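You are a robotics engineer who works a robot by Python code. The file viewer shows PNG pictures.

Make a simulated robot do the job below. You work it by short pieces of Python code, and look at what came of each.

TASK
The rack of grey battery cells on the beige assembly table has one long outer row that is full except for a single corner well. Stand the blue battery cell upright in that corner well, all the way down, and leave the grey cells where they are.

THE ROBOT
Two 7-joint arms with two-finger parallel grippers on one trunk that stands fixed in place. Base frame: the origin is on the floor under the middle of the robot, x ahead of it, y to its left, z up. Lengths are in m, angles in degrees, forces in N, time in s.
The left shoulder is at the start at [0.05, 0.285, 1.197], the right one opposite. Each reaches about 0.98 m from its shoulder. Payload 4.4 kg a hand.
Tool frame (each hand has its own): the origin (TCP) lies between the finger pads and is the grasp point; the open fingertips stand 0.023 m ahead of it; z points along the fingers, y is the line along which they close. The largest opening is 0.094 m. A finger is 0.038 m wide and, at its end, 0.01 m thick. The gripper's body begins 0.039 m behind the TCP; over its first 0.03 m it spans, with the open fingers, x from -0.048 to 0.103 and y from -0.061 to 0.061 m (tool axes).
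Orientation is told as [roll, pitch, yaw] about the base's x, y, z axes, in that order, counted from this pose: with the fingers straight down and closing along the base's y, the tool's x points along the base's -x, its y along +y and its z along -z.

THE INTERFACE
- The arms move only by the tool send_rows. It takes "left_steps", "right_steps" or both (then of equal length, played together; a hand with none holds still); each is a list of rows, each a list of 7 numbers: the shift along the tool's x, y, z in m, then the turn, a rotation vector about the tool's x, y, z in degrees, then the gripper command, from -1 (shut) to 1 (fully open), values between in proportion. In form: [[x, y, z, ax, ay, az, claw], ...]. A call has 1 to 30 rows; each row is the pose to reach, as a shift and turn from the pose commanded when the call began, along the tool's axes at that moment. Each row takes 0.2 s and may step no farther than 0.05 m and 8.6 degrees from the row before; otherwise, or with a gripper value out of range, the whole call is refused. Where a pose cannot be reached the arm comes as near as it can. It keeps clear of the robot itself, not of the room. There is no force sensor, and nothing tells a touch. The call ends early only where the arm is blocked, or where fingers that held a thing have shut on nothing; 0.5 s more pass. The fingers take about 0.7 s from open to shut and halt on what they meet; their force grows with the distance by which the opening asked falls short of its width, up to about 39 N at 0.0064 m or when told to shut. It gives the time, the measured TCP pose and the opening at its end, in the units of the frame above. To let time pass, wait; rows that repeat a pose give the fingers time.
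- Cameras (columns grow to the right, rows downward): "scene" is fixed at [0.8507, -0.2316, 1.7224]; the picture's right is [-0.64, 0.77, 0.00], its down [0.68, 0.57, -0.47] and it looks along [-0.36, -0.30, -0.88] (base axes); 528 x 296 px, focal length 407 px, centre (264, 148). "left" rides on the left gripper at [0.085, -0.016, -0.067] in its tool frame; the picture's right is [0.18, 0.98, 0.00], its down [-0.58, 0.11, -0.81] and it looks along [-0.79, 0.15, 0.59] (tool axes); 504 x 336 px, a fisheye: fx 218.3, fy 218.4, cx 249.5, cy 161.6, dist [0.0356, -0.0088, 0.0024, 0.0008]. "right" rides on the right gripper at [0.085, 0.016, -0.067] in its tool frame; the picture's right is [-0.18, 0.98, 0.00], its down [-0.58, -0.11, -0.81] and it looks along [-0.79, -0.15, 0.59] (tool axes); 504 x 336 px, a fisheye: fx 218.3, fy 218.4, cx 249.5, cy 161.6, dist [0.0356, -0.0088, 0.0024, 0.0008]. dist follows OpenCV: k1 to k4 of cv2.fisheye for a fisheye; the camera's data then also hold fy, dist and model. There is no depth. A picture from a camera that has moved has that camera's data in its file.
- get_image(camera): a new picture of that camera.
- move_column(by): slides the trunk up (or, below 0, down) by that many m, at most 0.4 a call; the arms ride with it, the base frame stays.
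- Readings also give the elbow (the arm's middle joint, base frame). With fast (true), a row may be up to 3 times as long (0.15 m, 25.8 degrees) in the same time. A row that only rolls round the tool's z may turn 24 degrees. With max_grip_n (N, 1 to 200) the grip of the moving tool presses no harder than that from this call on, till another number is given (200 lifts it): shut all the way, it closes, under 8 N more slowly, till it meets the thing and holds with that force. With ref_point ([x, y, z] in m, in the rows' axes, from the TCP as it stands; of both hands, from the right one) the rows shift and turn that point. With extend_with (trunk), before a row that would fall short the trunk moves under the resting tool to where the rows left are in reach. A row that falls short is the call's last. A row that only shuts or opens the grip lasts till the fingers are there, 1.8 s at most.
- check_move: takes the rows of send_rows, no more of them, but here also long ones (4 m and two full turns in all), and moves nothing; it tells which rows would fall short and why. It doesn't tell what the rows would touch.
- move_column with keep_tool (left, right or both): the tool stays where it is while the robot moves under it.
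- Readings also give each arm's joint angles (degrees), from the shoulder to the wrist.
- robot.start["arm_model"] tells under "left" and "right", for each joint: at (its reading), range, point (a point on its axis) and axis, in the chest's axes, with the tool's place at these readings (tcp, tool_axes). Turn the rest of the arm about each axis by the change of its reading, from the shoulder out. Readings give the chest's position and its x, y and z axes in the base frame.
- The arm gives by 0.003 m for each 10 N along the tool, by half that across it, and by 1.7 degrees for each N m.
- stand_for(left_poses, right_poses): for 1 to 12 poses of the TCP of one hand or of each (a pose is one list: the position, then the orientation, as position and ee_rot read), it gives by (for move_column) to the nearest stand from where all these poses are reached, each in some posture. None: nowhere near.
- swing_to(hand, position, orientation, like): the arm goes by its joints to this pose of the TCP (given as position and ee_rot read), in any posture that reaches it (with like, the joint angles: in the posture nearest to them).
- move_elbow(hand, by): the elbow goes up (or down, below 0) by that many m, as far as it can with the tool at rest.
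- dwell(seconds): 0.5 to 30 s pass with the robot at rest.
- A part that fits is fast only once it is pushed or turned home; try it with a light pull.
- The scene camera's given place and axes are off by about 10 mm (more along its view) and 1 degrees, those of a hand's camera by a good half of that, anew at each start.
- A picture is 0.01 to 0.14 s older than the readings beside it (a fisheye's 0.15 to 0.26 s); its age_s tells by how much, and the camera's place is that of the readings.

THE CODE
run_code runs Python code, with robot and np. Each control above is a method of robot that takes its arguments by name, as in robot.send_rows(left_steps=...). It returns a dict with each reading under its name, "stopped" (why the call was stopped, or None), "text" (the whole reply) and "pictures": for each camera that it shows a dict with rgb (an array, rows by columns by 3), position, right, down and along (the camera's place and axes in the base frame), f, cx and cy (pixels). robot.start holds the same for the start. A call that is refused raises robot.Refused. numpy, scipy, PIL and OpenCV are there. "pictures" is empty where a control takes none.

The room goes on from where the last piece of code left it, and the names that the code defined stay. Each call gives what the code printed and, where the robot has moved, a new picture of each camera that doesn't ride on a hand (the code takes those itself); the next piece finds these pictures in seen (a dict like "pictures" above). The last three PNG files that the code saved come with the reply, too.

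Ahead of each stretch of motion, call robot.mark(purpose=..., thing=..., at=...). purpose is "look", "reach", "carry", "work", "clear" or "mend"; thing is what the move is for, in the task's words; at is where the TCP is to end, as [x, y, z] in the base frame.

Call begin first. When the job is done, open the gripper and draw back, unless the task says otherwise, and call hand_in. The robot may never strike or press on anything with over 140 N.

Request:
begin()

```text
The code runs in /workdir/runs/start0.
time: 0.0
left_position: [0.5898, -0.0188, 1.0971]
left_ee_rot: [0.0, 0.0, 0.0]
left_opening: 0.0939
left_joint angles: [84.2, 11.2, -73.8, 87.0, -96.7, 104.7, -105.9]
left_elbow: [0.4624, 0.3474, 1.1624]
right_position: [0.4094, -0.4275, 1.1293]
right_ee_rot: [-0.1, 0.0, -0.1]
right_opening: 0.0941
right_joint angles: [45.8, 73.3, -24.1, 127.8, -85.2, 115.2, -131.3]
right_elbow: [0.1549, -0.6859, 1.1215]
trunk travel left (down, up): [-0.276, 0.287]
chest position: [0.0002, 0.0004, 1.1979]
chest axes: [[1.0, 0.0, 0.0], [0.0, 1.0, 0.0], [0.0, 0.0, 1.0]]
at 0 s; pictures: scene
```

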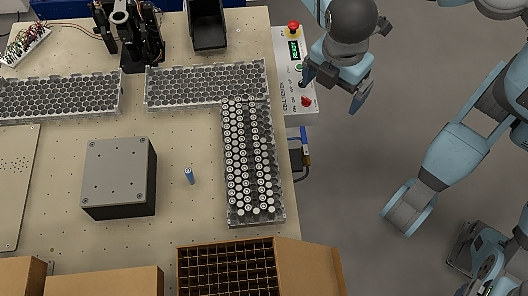

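```python
from PIL import Image
import cv2, json
print({k:v for k,v in robot.start.items() if k not in('pictures','text')})
S=robot.start['pictures']['scene']
print({k:v for k,v in S.items() if k!='rgb'})
Image.fromarray(S['rgb']).resize((1584,888),Image.LANCZOS).save('s.png')
for c in ['left','right']:
    r=robot.get_image(camera=c)
    p=r['pictures'][c]
    print({k:v for k,v in p.items() if k!='rgb'})
    Image.fromarray(p['rgb']).resize((1008,672),Image.LANCZOS).save(c+'.png')
```

```text
{'stopped': None, 'time': 0.0, 'left_position': [0.5898, -0.0188, 1.0971], 'left_ee_rot': [0.0, 0.0, 0.0], 'left_opening': 0.0939, 'left_joint angles': [84.2, 11.2, -73.8, 87.0, -96.7, 104.7, -105.9], 'left_elbow': [0.4624, 0.3474, 1.1624], 'right_position': [0.4094, -0.4275, 1.1293], 'right_ee_rot': [-0.1, 0.0, -0.1], 'right_opening': 0.0941, 'right_joint angles': [45.8, 73.3, -24.1, 127.8, -85.2, 115.2, -131.3], 'right_elbow': [0.1549, -0.6859, 1.1215], 'trunk travel left (down, up)': [-0.276, 0.287], 'chest position': [0.0002, 0.0004, 1.1979], 'chest axes': [[1.0, 0.0, 0.0], [0.0, 1.0, 0.0], [0.0, 0.0, 1.0]], 'arm_model': {'left': {'at': [84.18, 11.23, -73.78, 86.98, -96.7, 104.68, -105.89], 'range': [[-66.0, 170.0], [-23.0, 147.0], [-147.0, 147.0], [2.0, 144.0], [-164.0, 164.0], [-115.0, 115.0], [-172.0, 172.0]], 'point': [[0.05, 0.2094, 0.0], [0.05, 0.285, 0.0], [0.173, 0.3095, -0.0125], [0.4641, 0.3479, -0.0366], [0.5174, 0.2337, -0.0064], [0.5896, -0.0193, 0.0625], [0.5895, -0.0193, 0.0075]], 'axis': [[0.0, -1.0, 0.0], [0.1014, 0.0, 0.9948], [-0.9758, -0.1947, 0.0995], [-0.0433, -0.274, -0.9608], [-0.2654, 0.9303, -0.2533], [0.9616, 0.2743, -0.0002], [0.0002, 0.0, 1.0]], 'slides': [False, False, False, False, False, False, False], 'tcp': [0.5895, -0.0193, -0.0995], 'tool_axes':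 [[-1.0, -0.0005, 0.0002], [-0.0005, 1.0, 0.0], [-0.0002, 0.0, -1.0]]}, 'right': {'at': [45.8, 73.25, -24.07, 127.78, -85.22, 115.16, -131.33], 'range': [[-66.0, 170.0], [-23.0, 147.0], [-147.0, 147.0], [2.0, 144.0], [-164.0, 164.0], [-115.0, 115.0], [-172.0, 172.0]], 'point': [[0.05, -0.2094, 0.0], [0.05, -0.285, 0.0], [0.076, -0.4057, -0.0253], [0.1551, -0.6848, -0.0767], [0.2461, -0.6116, -0.0208], [0.4088, -0.4267, 0.0948], [0.4088, -0.4267, 0.0398]], 'axis': [[0.0, -1.0, 0.0], [-0.6972, 0.0, -0.7169], [0.2066, -0.9576, -0.2009], [-0.3424, -0.2631, 0.902], [0.5979, 0.6795, 0.4252], [-0.7508, 0.6606, 0.0001], [-0.0001, 0.0001, -1.0]], 'slides': [False, False, False, False, False, False, False], 'tcp': [0.4087, -0.4267, -0.0672], 'tool_axes': [[-1.0, 0.0003, 0.0001], [0.0003, 1.0, 0.0001], [-0.0001, 0.0001, -1.0]]}}}
{'position': array([ 0.8507, -0.2316,  1.7224]), 'right': array([-0.6439,  0.7651,  0.    ]), 'down': array([ 0.6752,  0.5683, -0.4702]), 'along': array([-0.3598, -0.3028, -0.8826]), 'f': 406.6, 'cx': 264.0, 'cy': 148.0, 'age_s': 0.019}
{'position': array([ 0.5052, -0.0362,  1.1646]), 'right': array([-1.871e-01,  9.823e-01,  2.000e-04]), 'down': array([0.5823, 0.1108, 0.8054]), 'along': array([ 0.7911,  0.1508, -0.5928]), 'f': 218.3, 'cx': 249.5, 'cy': 161.6, 'fy': 218.4, 'dist': array([ 0.0356, -0.0088,  0.0024,  0.0008]), 'model': 'fisheye', 'age_s': 0.223}
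{'position': array([ 0.3241, -0.4114,  1.1978]), 'right': array([ 1.853e-01,  9.827e-01, -8.000e-04]), 'down': array([ 0.5817, -0.109 ,  0.806 ]), 'along': array([ 0.792 , -0.1498, -0.5919]), 'f': 218.3, 'cx': 249.5, 'cy': 161.6, 'fy': 218.4, 'dist': array([ 0.0356, -0.0088,  0.0024,  0.0008]), 'model': 'fisheye', 'age_s': 0.213}
at 0 s; pictures: s.png, left.png, right.png
```

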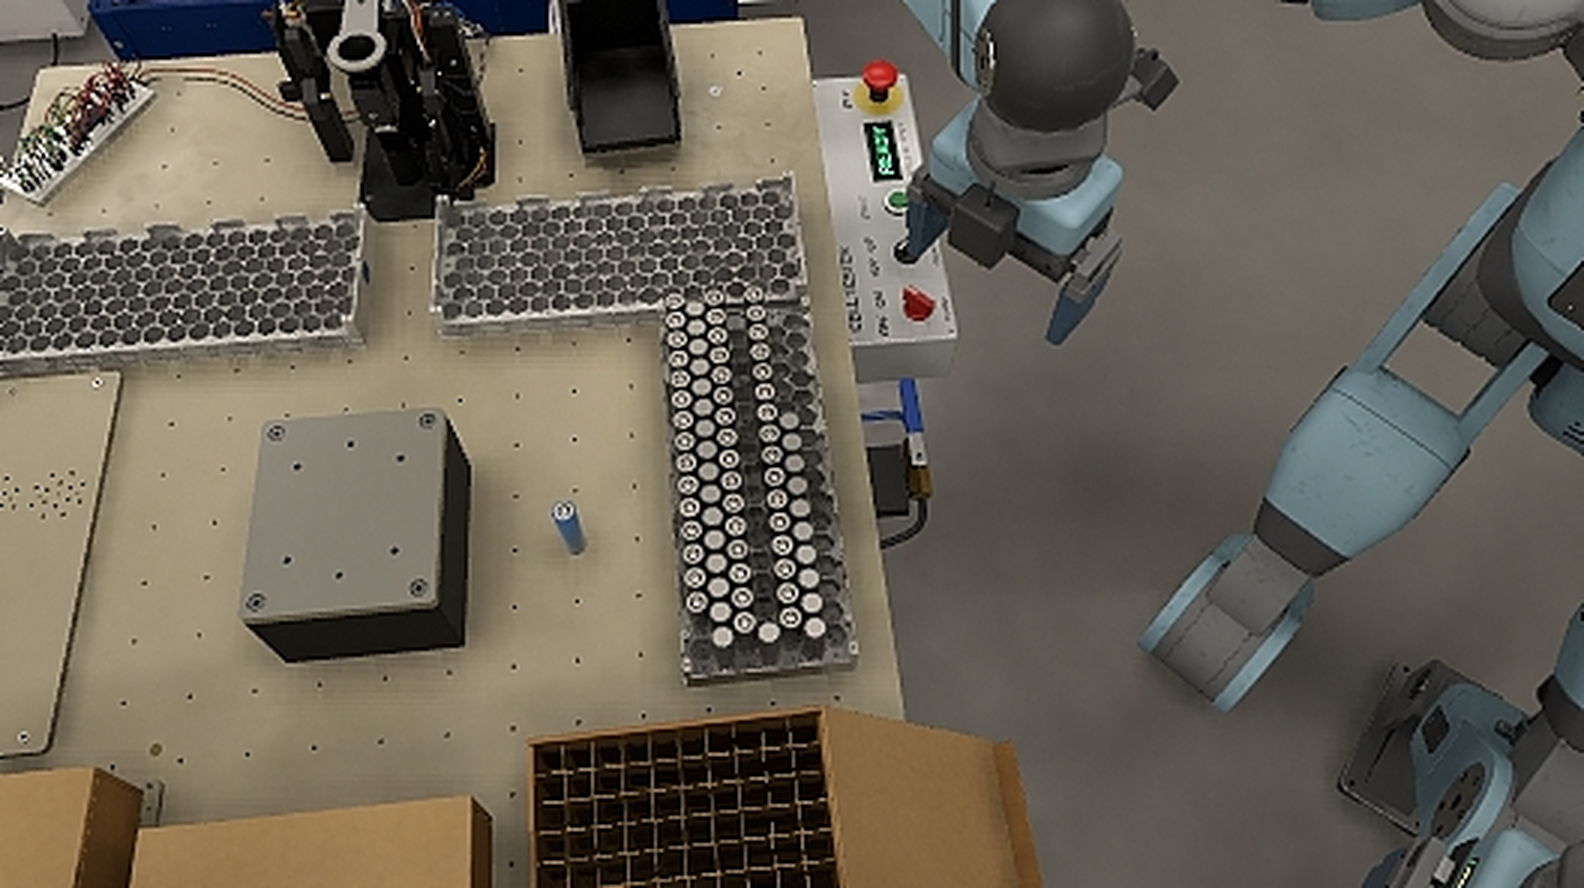

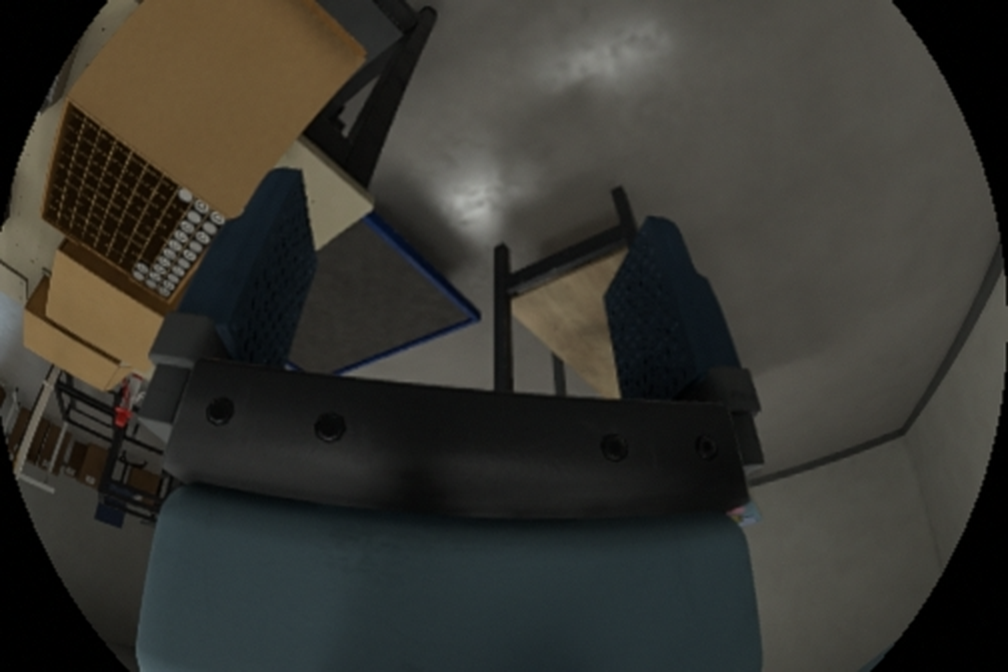

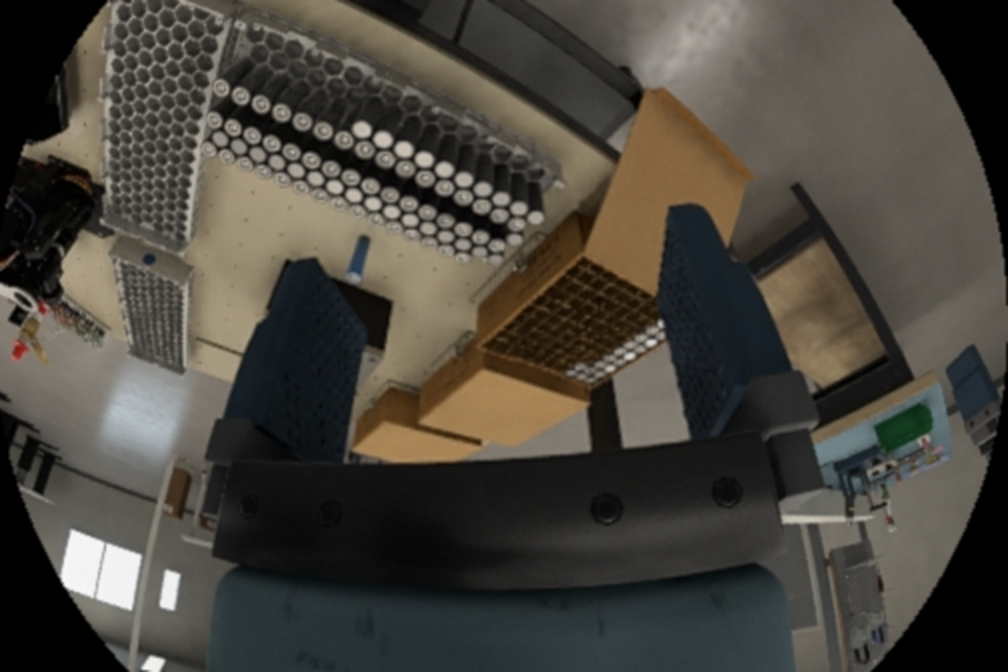

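```python
R0=robot.get_image(camera='right')['pictures']['right']
def ray(p,u,v):
    if p.get('model')=='fisheye':
        x=(u-p['cx'])/p['f'];y=(v-p['cy'])/p['fy'];td=np.hypot(x,y);k=p['dist'];t=td
        for i in range(20):
            t=td/(1+k[0]*t**2+k[1]*t**4+k[2]*t**6+k[3]*t**8)
        d=np.array([x/td*np.sin(t),y/td*np.sin(t),np.cos(t)])
    else:
        d=np.array([(u-p['cx'])/p['f'],(v-p['cy'])/p['f'],1])
    d=d[0]*p['right']+d[1]*p['down']+d[2]*p['along']
    return np.array(p['position']),d/np.linalg.norm(d)
def proj(p,X):
    d=np.array(X)-p['position'];x,y,z=d@p['right'],d@p['down'],d@p['along']
    if p.get('model')=='fisheye':
        r=np.hypot(x,y);t=np.arctan2(r,z);k=p['dist'];td=t*(1+k[0]*t**2+k[1]*t**4+k[2]*t**6+k[3]*t**8)
        return np.stack([p['cx']+p['f']*td*x/r,p['cy']+p['fy']*td*y/r],-1)
    return np.stack([p['cx']+p['f']*x/z,p['cy']+p['f']*y/z],-1)
def tri(*rs):
    A=np.zeros((3,3));b=np.zeros(3)
    for o,d in rs:
        M=np.eye(3)-np.outer(d,d);A+=M;b+=M@o
    X=np.linalg.solve(A,b)
    return X,[np.linalg.norm(np.cross(X-o,d)) for o,d in rs]
def onz(p,u,v,z):
    o,d=ray(p,u,v);return o+d*(z-o[2])/d[2]
def crop(p,x0,y0,x1,y1,s,name,gain=1):
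    im=p['rgb'][y0:y1,x0:x1].astype(float)
    im=(255*(im/255)**(1/gain)).astype(np.uint8)
    im=cv2.resize(im,None,fx=s,fy=s,interpolation=cv2.INTER_CUBIC)
    im=np.ascontiguousarray(im)
    st=10 if s>=4 else 20
    for x in range(-(-x0//st)*st,x1,st):
        X=int((x-x0+.5)*s);cv2.line(im,(X,0),(X,7),(255,255,0),1);cv2.putText(im,str(x),(X-12,18),0,.35,(255,255,0),1)
    for y in range(-(-y0//st)*st,y1,st):
        Y=int((y-y0+.5)*s);cv2.line(im,(0,Y),(7,Y),(255,255,0),1);cv2.putText(im,str(y),(8,Y+4),0,.35,(255,255,0),1)
    Image.fromarray(im).save(name);return im
crop(S,170,150,300,240,10,'a.png')
crop(R0,160,70,300,160,9,'b.png')
crop(S,205,85,290,150,12,'c.png')
```

```text
at 0 s; pictures: a.png, b.png, c.png
```

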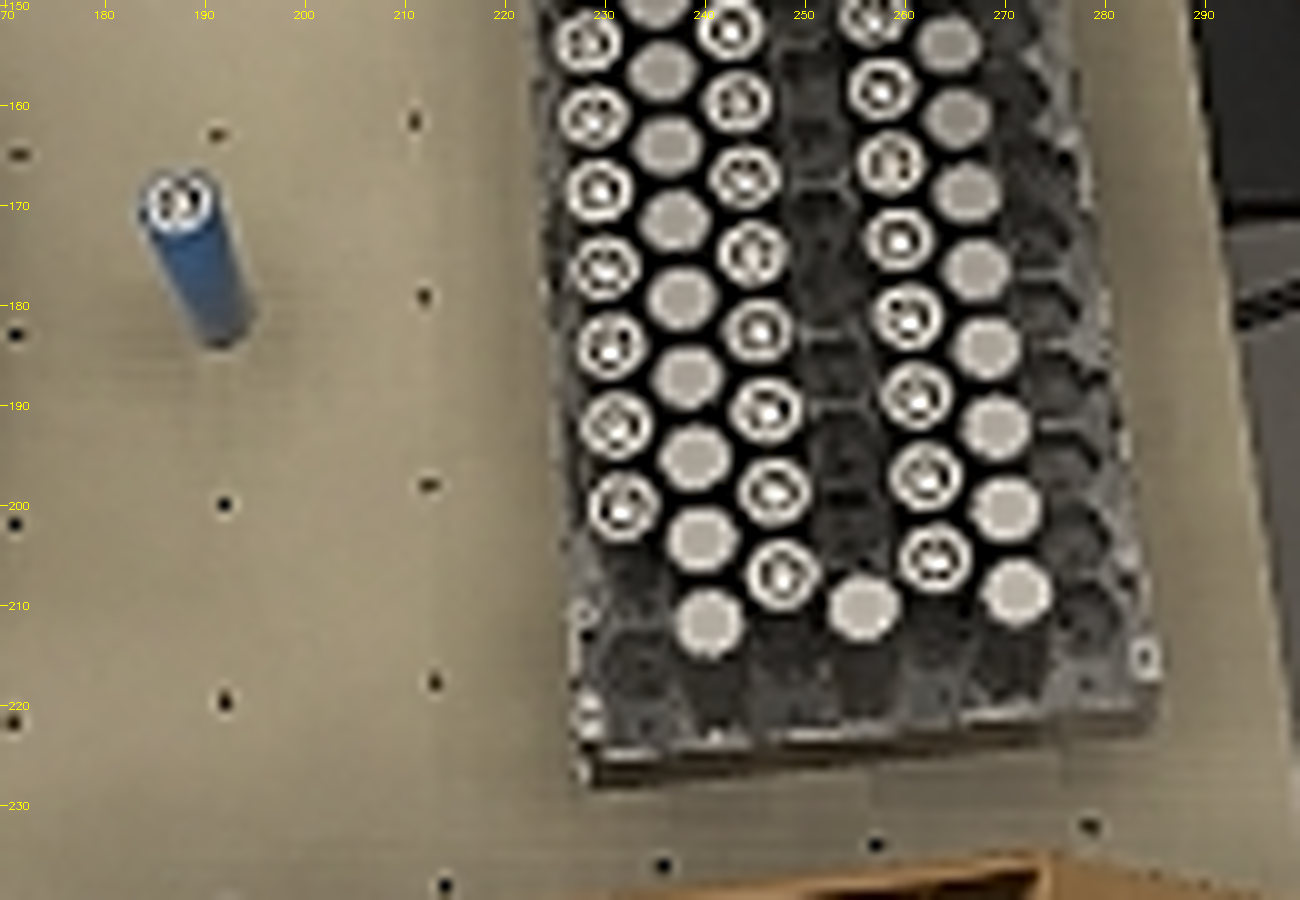

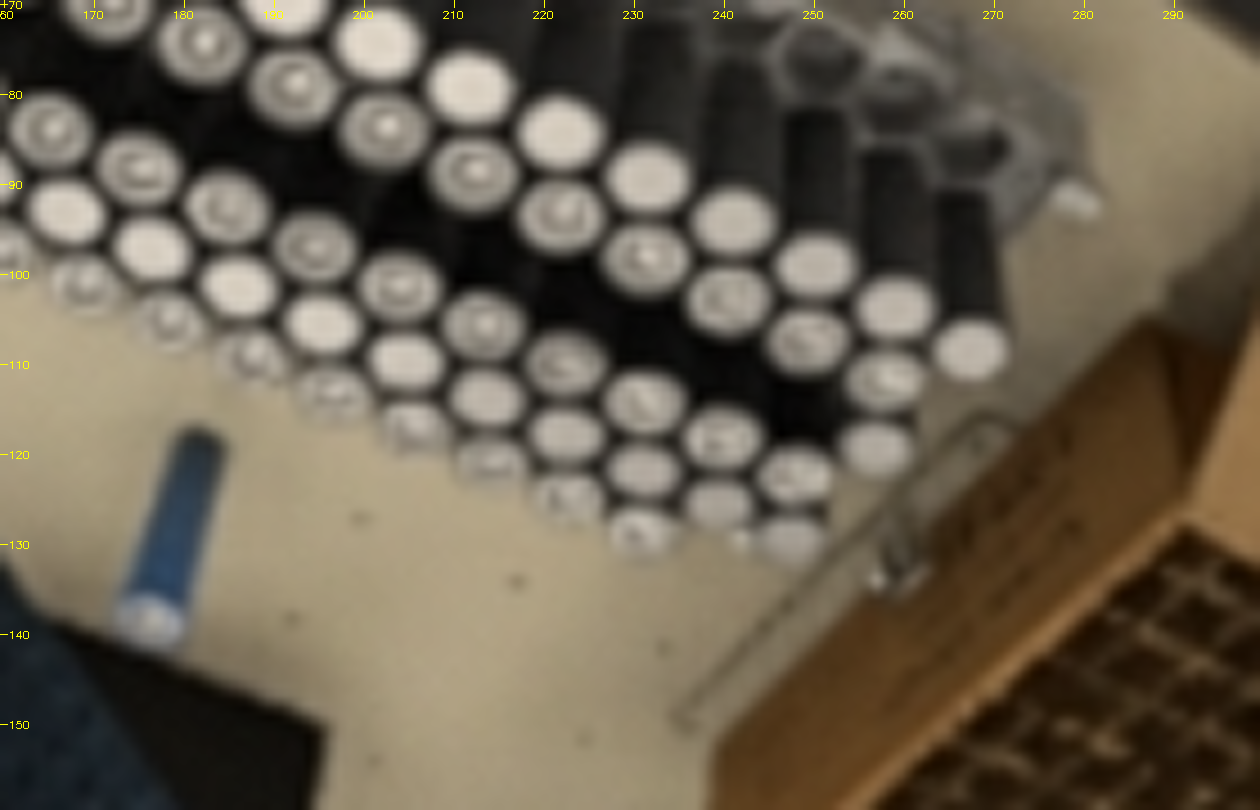

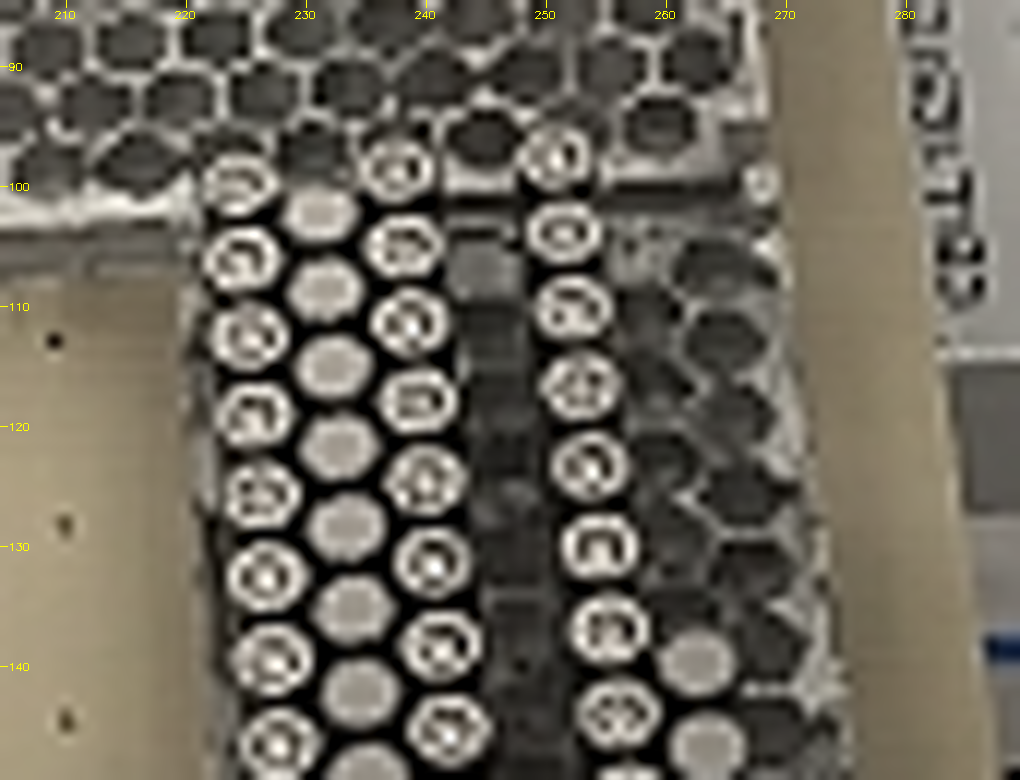

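```python
pairs={'bluetop':((187.3,169.7),(176.3,138.6)),
'A_last':((231.7,200.2),(231,128.7)),
'A_last2':((231.1,192),(222.7,124.7)),
'A3':((230.5,184),(214.3,120.8)),
'A4':((230,176.3),(205.7,116.8)),
'B_last':((240.4,211.7),(247.5,129.3)),
'B2':((239.6,203.4),(239.4,125.4)),
'C_last':((247.7,207),(248,122.3)),
'D_last':((255.8,210.2),(256.9,119.2)),
'E_last':((263,205.3),(257.9,111.7)),
'F_last':((271.1,208.6),(267.4,108.5)),
'F2':((270.1,200.3),(259,103.8))}
for k,(a,b) in pairs.items():
    X,e=tri(ray(S,*a),ray(R0,*b));print(k,X.round(4),np.round(e,4))
X,e=tri(ray(S,191.6,181),ray(R0,181.6,119.6));print(X,e)
```

```text
bluetop [ 0.6548 -0.6403  0.8565] [0.0102 0.0102]
A_last [ 0.6471 -0.5058  0.8599] [0.008 0.008]
A_last2 [ 0.6329 -0.5206  0.8588] [0.0081 0.0081]
A3 [ 0.6187 -0.5351  0.8582] [0.0081 0.0081]
A4 [ 0.6046 -0.5496  0.8574] [0.0082 0.0082]
B_last [ 0.6554 -0.4717  0.8605] [0.0072 0.0072]
B2 [ 0.6416 -0.4865  0.8593] [0.0073 0.0073]
C_last [ 0.6364 -0.4669  0.859 ] [0.0072 0.0072]
D_last [ 0.6308 -0.4475  0.8594] [0.0066 0.0066]
E_last [ 0.6115 -0.4426  0.8585] [0.0063 0.0063]
F_last [ 0.6062 -0.423   0.859 ] [0.0058 0.0058]
F2 [ 0.5921 -0.4376  0.8581] [0.0059 0.0059]
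[ 0.65543773 -0.64103973  0.78979423] [np.float64(0.010671508545912662), np.float64(0.010671508545912752)]
at 0 s; pictures: none, as the robot has not moved
```

```python
crop(R0,120,30,390,240,5,'b.png',1.4)
crop(S,60,120,360,296,5,'a.png',1.2)
L0=robot.get_image(camera='left')['pictures']['left']
crop(L0,0,0,220,200,5,'c.png',1.4)
```

```text
at 0 s; pictures: b.png, a.png, c.png
```

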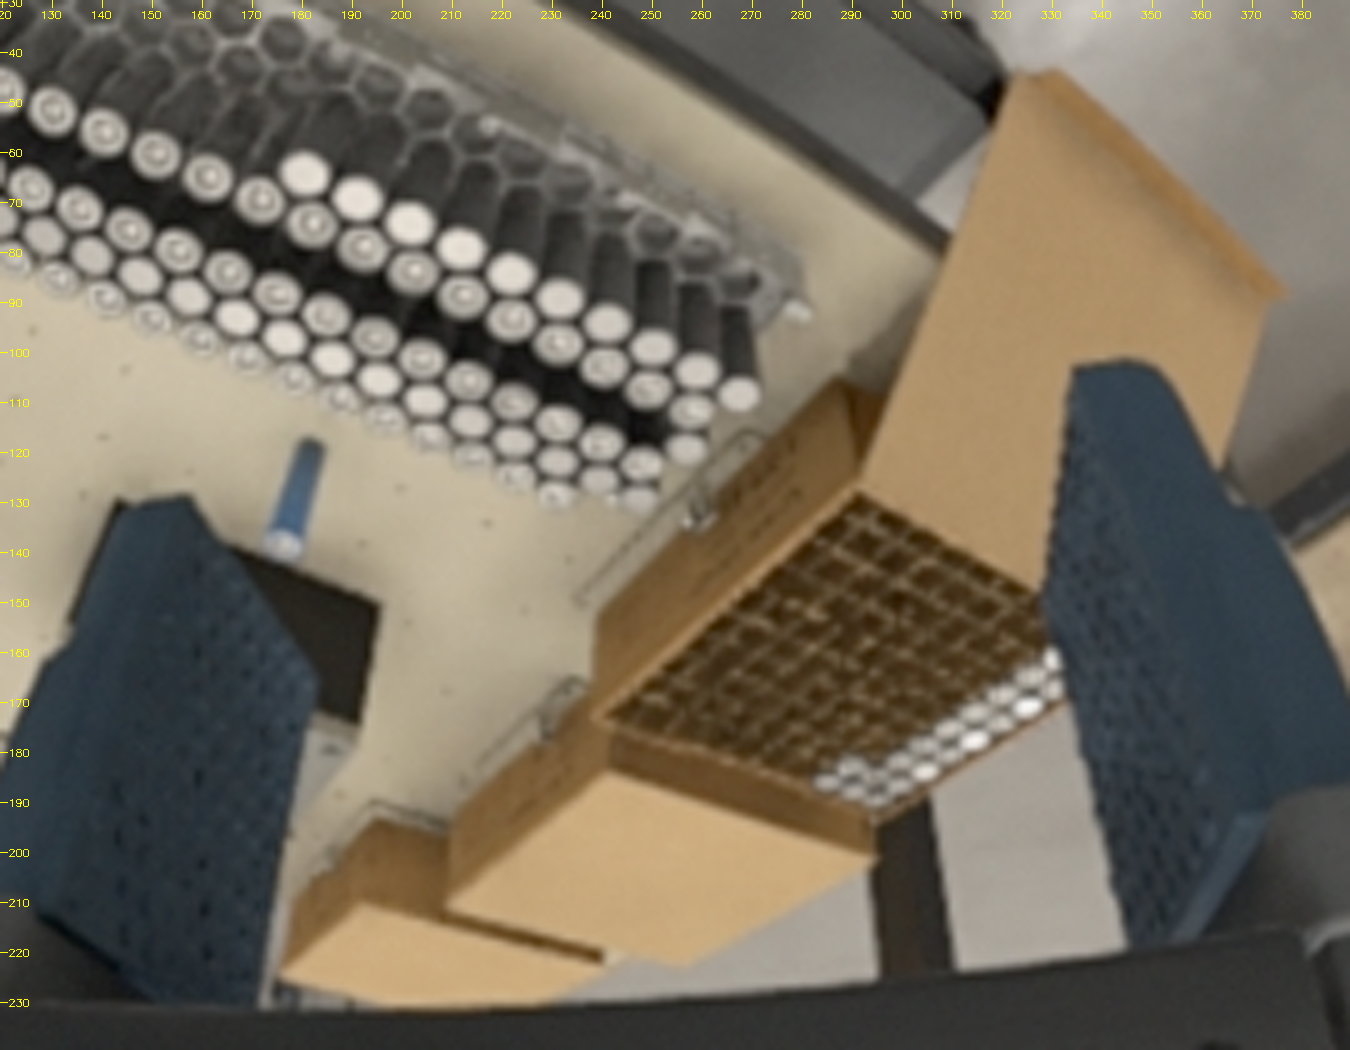

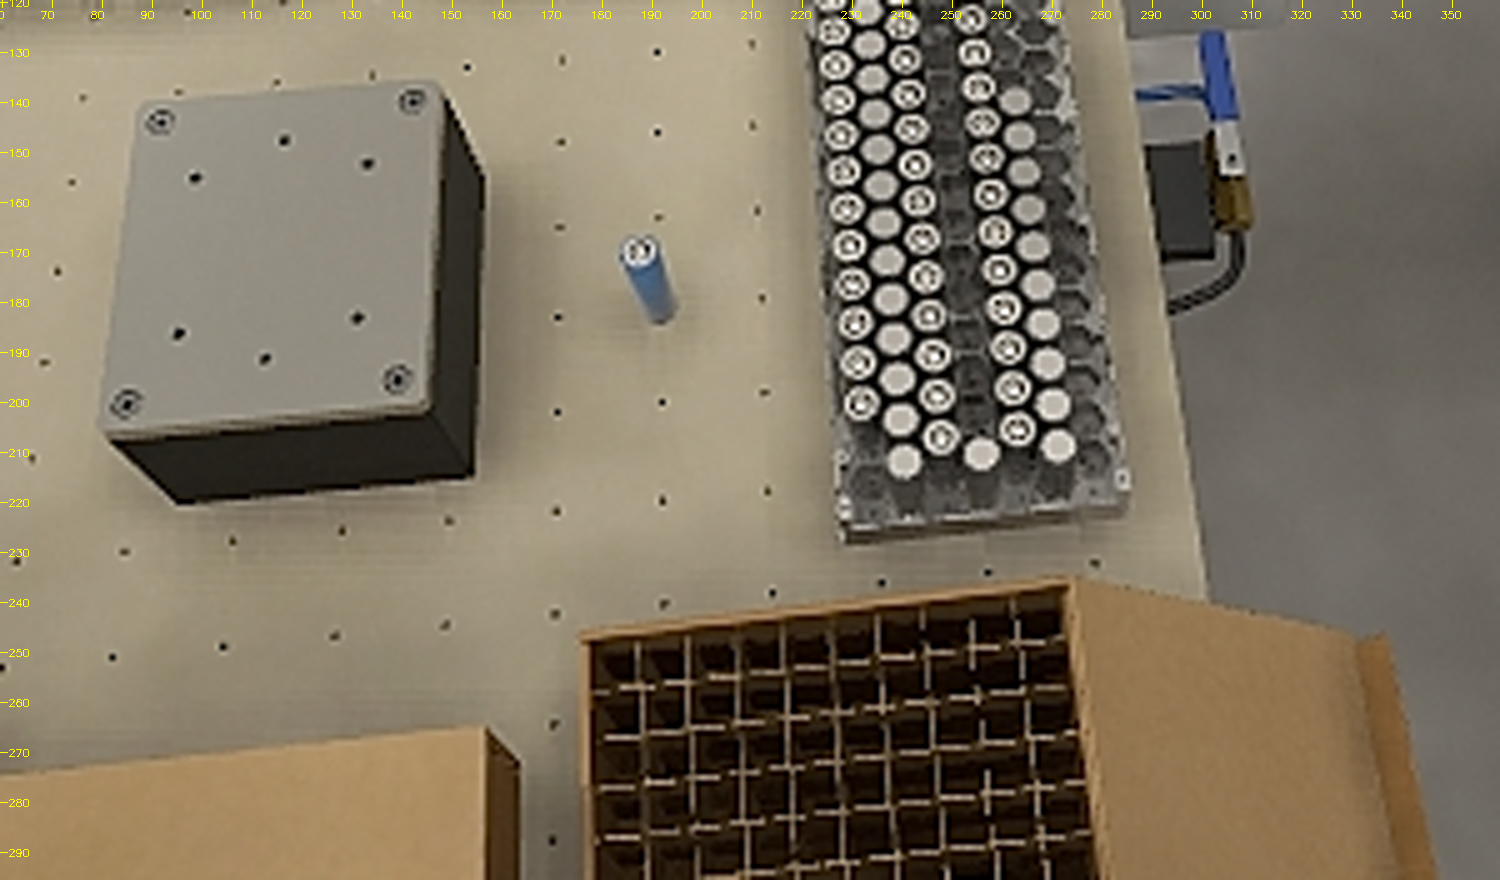

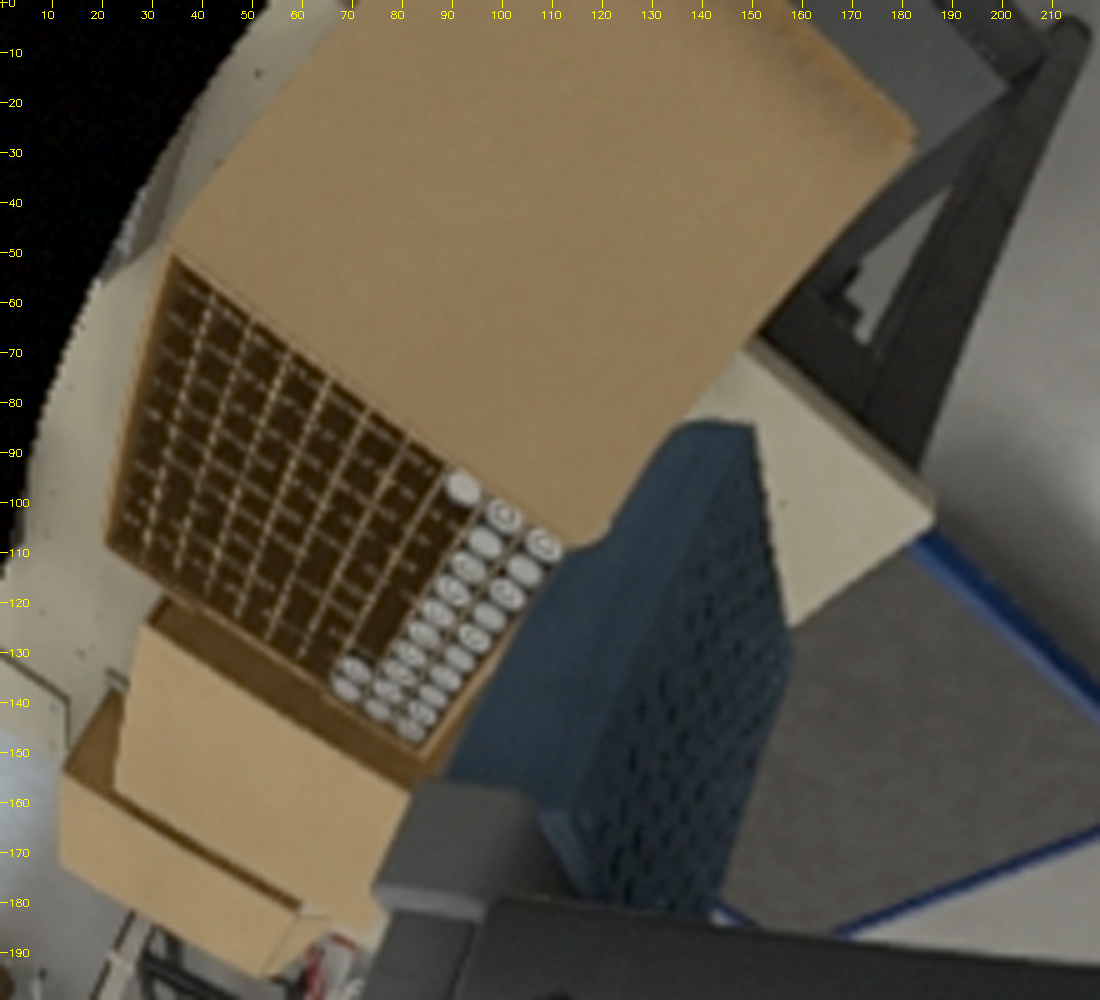

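```python
for k,(a,b) in {'box_R':((274,235.5),(291.5,127)),'box_L':((176,246.5),(238.5,173.5)),'flap':((336,247),(331,43.5)),
 'block_top':((145,201),(191.5,176)),'block_bot':((154.5,214.5),(195.5,150.5)),'box2':((157,265.5),(241.5,184)),'post':((284,215),(280,92.5))}.items():
    X,e=tri(ray(S,*a),ray(R0,*b));print(k,X.round(4),np.round(e,4))
print(tri(ray(L0,33.5,49.5),ray(R0,291.5,127)),tri(ray(L0,33.5,49.5),ray(S,274,235.5)))
print(tri(ray(L0,20.5,108),ray(R0,238.5,173.5)),tri(ray(L0,20.5,108),ray(S,176,246.5)))
from scipy.spatial.transform import Rotation as Rot, Slerp
RB=np.diag([-1.,1,-1])
def Rof(e): return Rot.from_euler('xyz',e,degrees=True).as_matrix()@RB
cmdP=np.array(robot.start['right_position']);cmdR=Rof(robot.start['right_ee_rot'])
def row(P,R,g,P0=None,R0_=None):
    P0=cmdP if P0 is None else P0; R0_=cmdR if R0_ is None else R0_
    return [*map(float,R0_.T@(np.array(P)-P0)),*map(float,Rot.from_matrix(R0_.T@R).as_rotvec(degrees=True)),float(g)]
for yaw in (-90,-134,-170):
    rows=[row([0.655,-0.635,0.96],Rof([0,0,yaw]),1),row([0.655,-0.635,0.865],Rof([0,0,yaw]),1),row([0.66,-0.49,0.95],Rof([0,0,yaw]),1),row([0.66,-0.49,0.88],Rof([0,0,yaw]),1)]
    print(robot.check_move(right_steps=rows)['text'])
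```

```text
box_R [ 0.6528 -0.3778  0.8726] [0.0066 0.0066]
box_L [ 0.8018 -0.523   0.8736] [0.0093 0.0093]
flap [ 0.5426 -0.2625  0.7264] [0.0022 0.0022]
block_top [ 0.7744 -0.6453  0.8845] [0.0109 0.0109]
block_bot [ 0.7752 -0.6468  0.7948] [0.0121 0.0121]
box2 [ 0.8544 -0.5252  0.8754] [0.0104 0.0104]
post [ 0.5914 -0.3951  0.8315] [0.0043 0.0043]
(array([ 0.6407292 , -0.38426086,  0.88222929]), [np.float64(0.0031476320932373974), np.float64(0.0031476320932372188)]) (array([ 0.64516625, -0.37560054,  0.87969859]), [np.float64(0.00952036264180481), np.float64(0.009520362641804682)])
(array([ 0.78818861, -0.52800338,  0.87895719]), [np.float64(0.005626947990961173), np.float64(0.00562694799096112)]) (array([ 0.79375697, -0.52102525,  0.87151606]), [np.float64(0.01061404308355905), np.float64(0.010614043083559127)])
every row is in reach
every row is in reach
every row is in reach
at 0 s; pictures: scene
```

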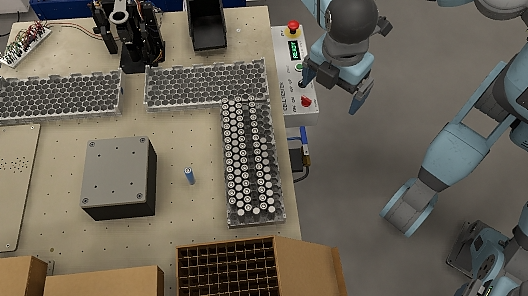

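```python
cmdG=1.0
def gof(w): return w/0.094*2-1
def ease(n,a=0.25):
    t=np.linspace(0,1,2001);v=np.minimum(1,np.minimum(t,1-t)/a);s=np.cumsum(v);s/=s[-1]
    return np.interp(np.arange(1,n+1)/n,t,s)
def send(poses,**kw):
    global cmdP,cmdR,cmdG
    rows=[row(P,R,g) for P,R,g in poses]
    r=robot.send_rows(right_steps=rows,**kw)
    cmdP,cmdR,cmdG=np.array(poses[-1][0],float),poses[-1][1],poses[-1][2]
    print({k:r[k] for k in ('stopped','time','right_position','right_ee_rot','right_opening','right_joint angles','chest position')})
    return r
def line(P,R=None,g=None,n=5):
    R=cmdR if R is None else R; g=cmdG if g is None else g
    rv=Rot.from_matrix(cmdR.T@R).as_rotvec()
    return [(cmdP+(np.array(P)-cmdP)*s,cmdR@Rot.from_rotvec(rv*s).as_matrix(),cmdG+(g-cmdG)*s) for s in ease(n)]
def snap(n=4):
    ims=[]
    for i in range(n):
        r=robot.get_image(camera='right');ims.append(r['pictures']['right']['rgb'].astype(float))
    p=dict(r['pictures']['right']);p['rgb']=np.mean(ims[1:] if n>1 else ims,0).round().astype(np.uint8)
    p['read']={k:v for k,v in r.items() if k not in('pictures','text')}
    return p
robot.mark(purpose='reach',thing='blue battery cell',at=[0.65,-0.64,0.965])
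r=send(line([0.65,-0.64,0.965],Rof([0,0,-134]),gof(0.06),21))
rd1=r
R1=snap();print(R1['read'],R1['position'])
crop(R1,0,0,504,336,3,'a.png',1.2);
```

```text
{'stopped': None, 'time': 4.6, 'right_position': [0.6493, -0.6371, 0.9647], 'right_ee_rot': [0.0, 0.1, -133.9], 'right_opening': 0.0593, 'right_joint angles': [53.5, 56.7, -39.0, 68.9, -114.9, 99.8, -44.8], 'chest position': [0.0002, 0.0004, 1.1984]}
{'stopped': None, 'taken': ''} [ 0.7193 -0.5884  1.0332]
at 5 s; pictures: scene, a.png
```

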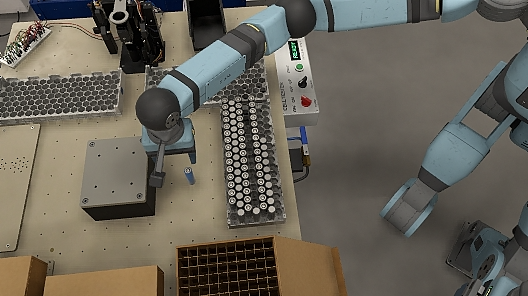

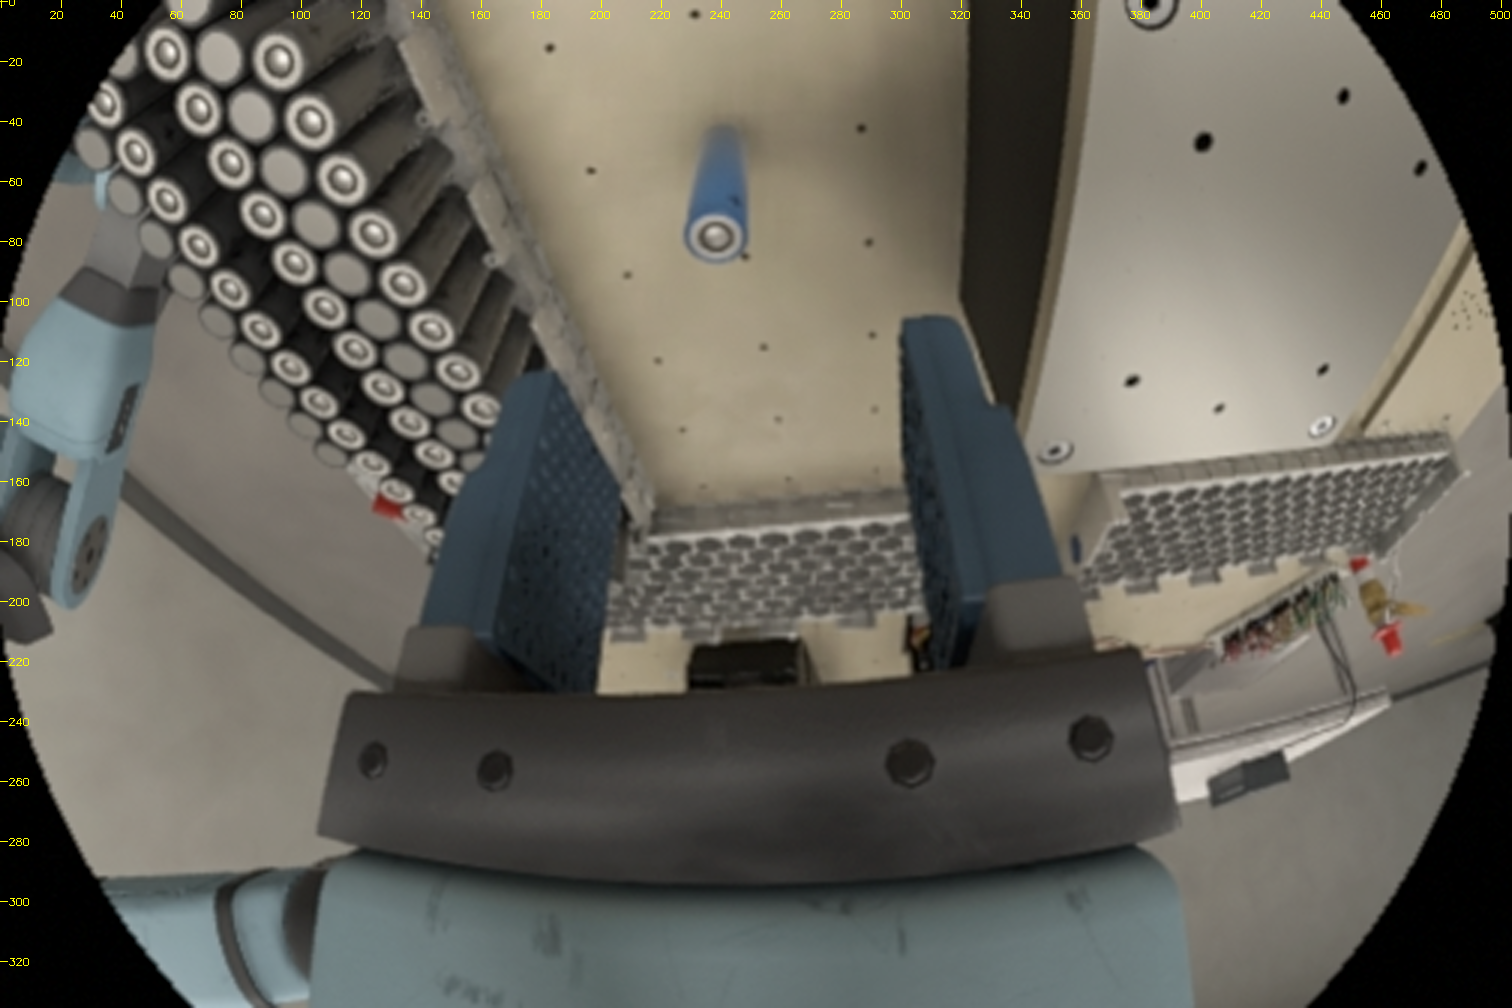

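```python
print(tri(ray(R1,238.4,78.5),ray(R0,176.3,138.6)))
def rect(p,z,x0,x1,y0,y1,res=0.0004):
    xs=np.arange(x0,x1,res);ys=np.arange(y1,y0,-res)
    X,Y=np.meshgrid(xs,ys);uv=proj(p,np.stack([X,Y,np.full_like(X,z)],-1)).astype(np.float32)
    return cv2.remap(p['rgb'],uv[...,0],uv[...,1],cv2.INTER_CUBIC),xs,ys
ims=[rect(p,0.864,0.36,0.72,-0.76,-0.38,0.0007)[0] for p in (S,R0,R1)]
Image.fromarray(np.hstack(ims)).save('a.png')
for p in (R0,R1): print({k:v for k,v in p.items() if k!='rgb'})
for i in range(3):
    p=robot.get_image(camera='right')['pictures']['right'];print(p['position'],p['along'],np.abs(p['rgb'].astype(float)-R1['rgb']).mean())
```

```text
(array([ 0.63600633, -0.63692257,  0.87840485]), [np.float64(4.498679967312277e-05), np.float64(4.4986799672897066e-05)])
{'position': array([ 0.3241, -0.4114,  1.1978]), 'right': array([ 1.853e-01,  9.827e-01, -8.000e-04]), 'down': array([ 0.5817, -0.109 ,  0.806 ]), 'along': array([ 0.792 , -0.1498, -0.5919]), 'f': 218.3, 'cx': 249.5, 'cy': 161.6, 'fy': 218.4, 'dist': array([ 0.0356, -0.0088,  0.0024,  0.0008]), 'model': 'fisheye', 'age_s': 0.213}
{'position': array([ 0.7193, -0.5884,  1.0332]), 'right': array([ 0.5804, -0.8144,  0.0009]), 'down': array([-0.4848, -0.3445,  0.804 ]), 'along': array([-0.6543, -0.467 , -0.5947]), 'f': 218.3, 'cx': 249.5, 'cy': 161.6, 'fy': 218.4, 'dist': array([ 0.0356, -0.0088,  0.0024,  0.0008]), 'model': 'fisheye', 'age_s': 0.198, 'read': {'stopped': None, 'taken': ''}}
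[ 0.7193 -0.5884  1.0332] [-0.6543 -0.467  -0.5947] 2.29430823255228
[ 0.7193 -0.5884  1.0332] [-0.6543 -0.467  -0.5947] 1.601814452632905
[ 0.7193 -0.5884  1.0332] [-0.6543 -0.467  -0.5947] 0.6552225056689343
at 5 s; pictures: a.png
```

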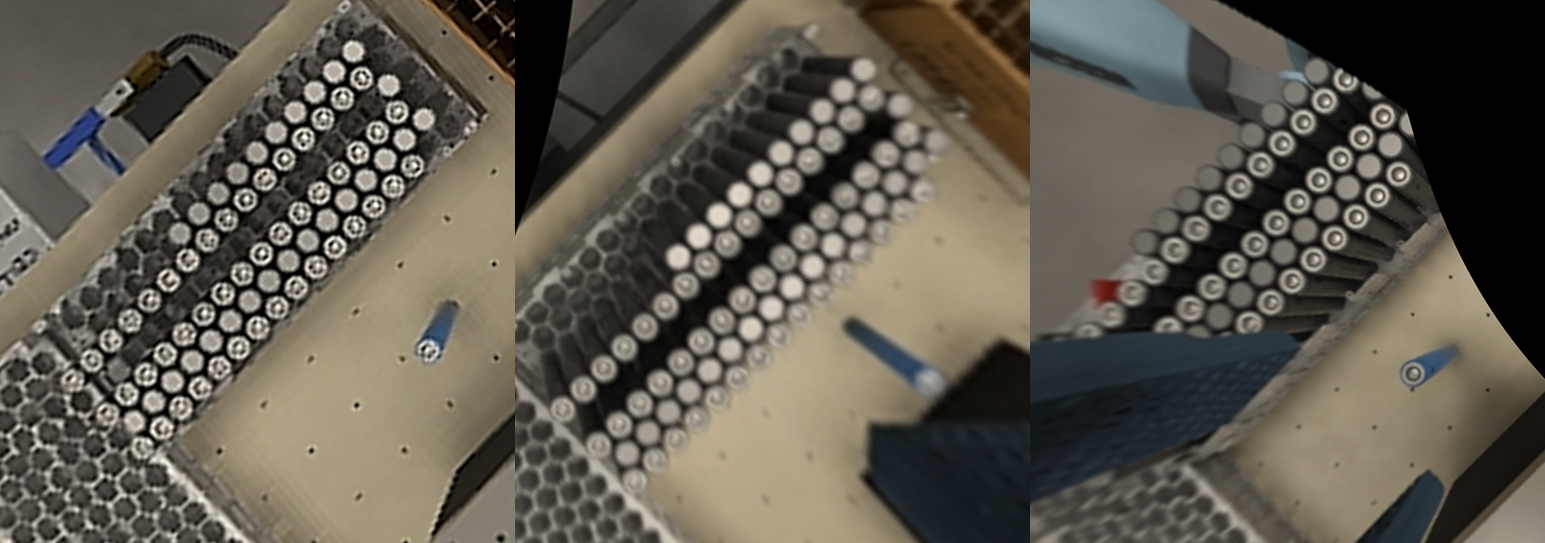

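```python
from scipy.optimize import least_squares
from scipy import ndimage as ni
def discs(p,z,box=(0.36,0.72,-0.76,-0.38),res=0.0003,rad=0.0082,thr=0.5):
    im,xs,ys=rect(p,z,*box,res)
    g=im.mean(2).astype(np.float32)
    n=int((rad+0.0022)/res)+1
    yy,xx=np.mgrid[-n:n+1,-n:n+1]*res;rr=np.hypot(xx,yy)
    T=(1/(1+np.exp((rr-rad)/0.0005))).astype(np.float32)
    M=((rr>rad-0.0022)&(rr<rad+0.0022)).astype(np.float32)
    c=cv2.matchTemplate(g,T,cv2.TM_CCOEFF_NORMED,mask=M);c=np.nan_to_num(c,nan=0,posinf=0,neginf=0);c[c>1]=0
    mx=(c==ni.maximum_filter(c,int(0.016/res)))&(c>thr)
    out=[]
    for y,x in zip(*np.nonzero(mx)):
        if 0<y<c.shape[0]-1 and 0<x<c.shape[1]-1 and g[y+n-10:y+n+10,x+n-10:x+n+10].mean()>50:
            dx=(c[y,x-1]-c[y,x+1])/(2*(c[y,x-1]-2*c[y,x]+c[y,x+1]));dy=(c[y-1,x]-c[y+1,x])/(2*(c[y-1,x]-2*c[y,x]+c[y+1,x]))
            X=np.array([xs[0]+(x+n+dx)*res,ys[0]-(y+n+dy)*res,z]);out.append((*X,*proj(p,X),c[y,x]))
            cv2.circle(im,(x+n,y+n),int(rad/res),(255,0,0),1);cv2.putText(im,str(len(out)-1),(x+n-8,y+n+4),0,.5,(0,0,255),2)
    return np.array(out),im
dS,i0=discs(S,0.87,thr=.6);d0,i1=discs(R0,0.88,thr=.6);d1,i2=discs(R1,0.88,thr=.6)
for n,i in zip('abc',(i0,i1,i2)):Image.fromarray(i).save(n+'.png')
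```

```text
at 5 s; pictures: a.png, b.png, c.png
```

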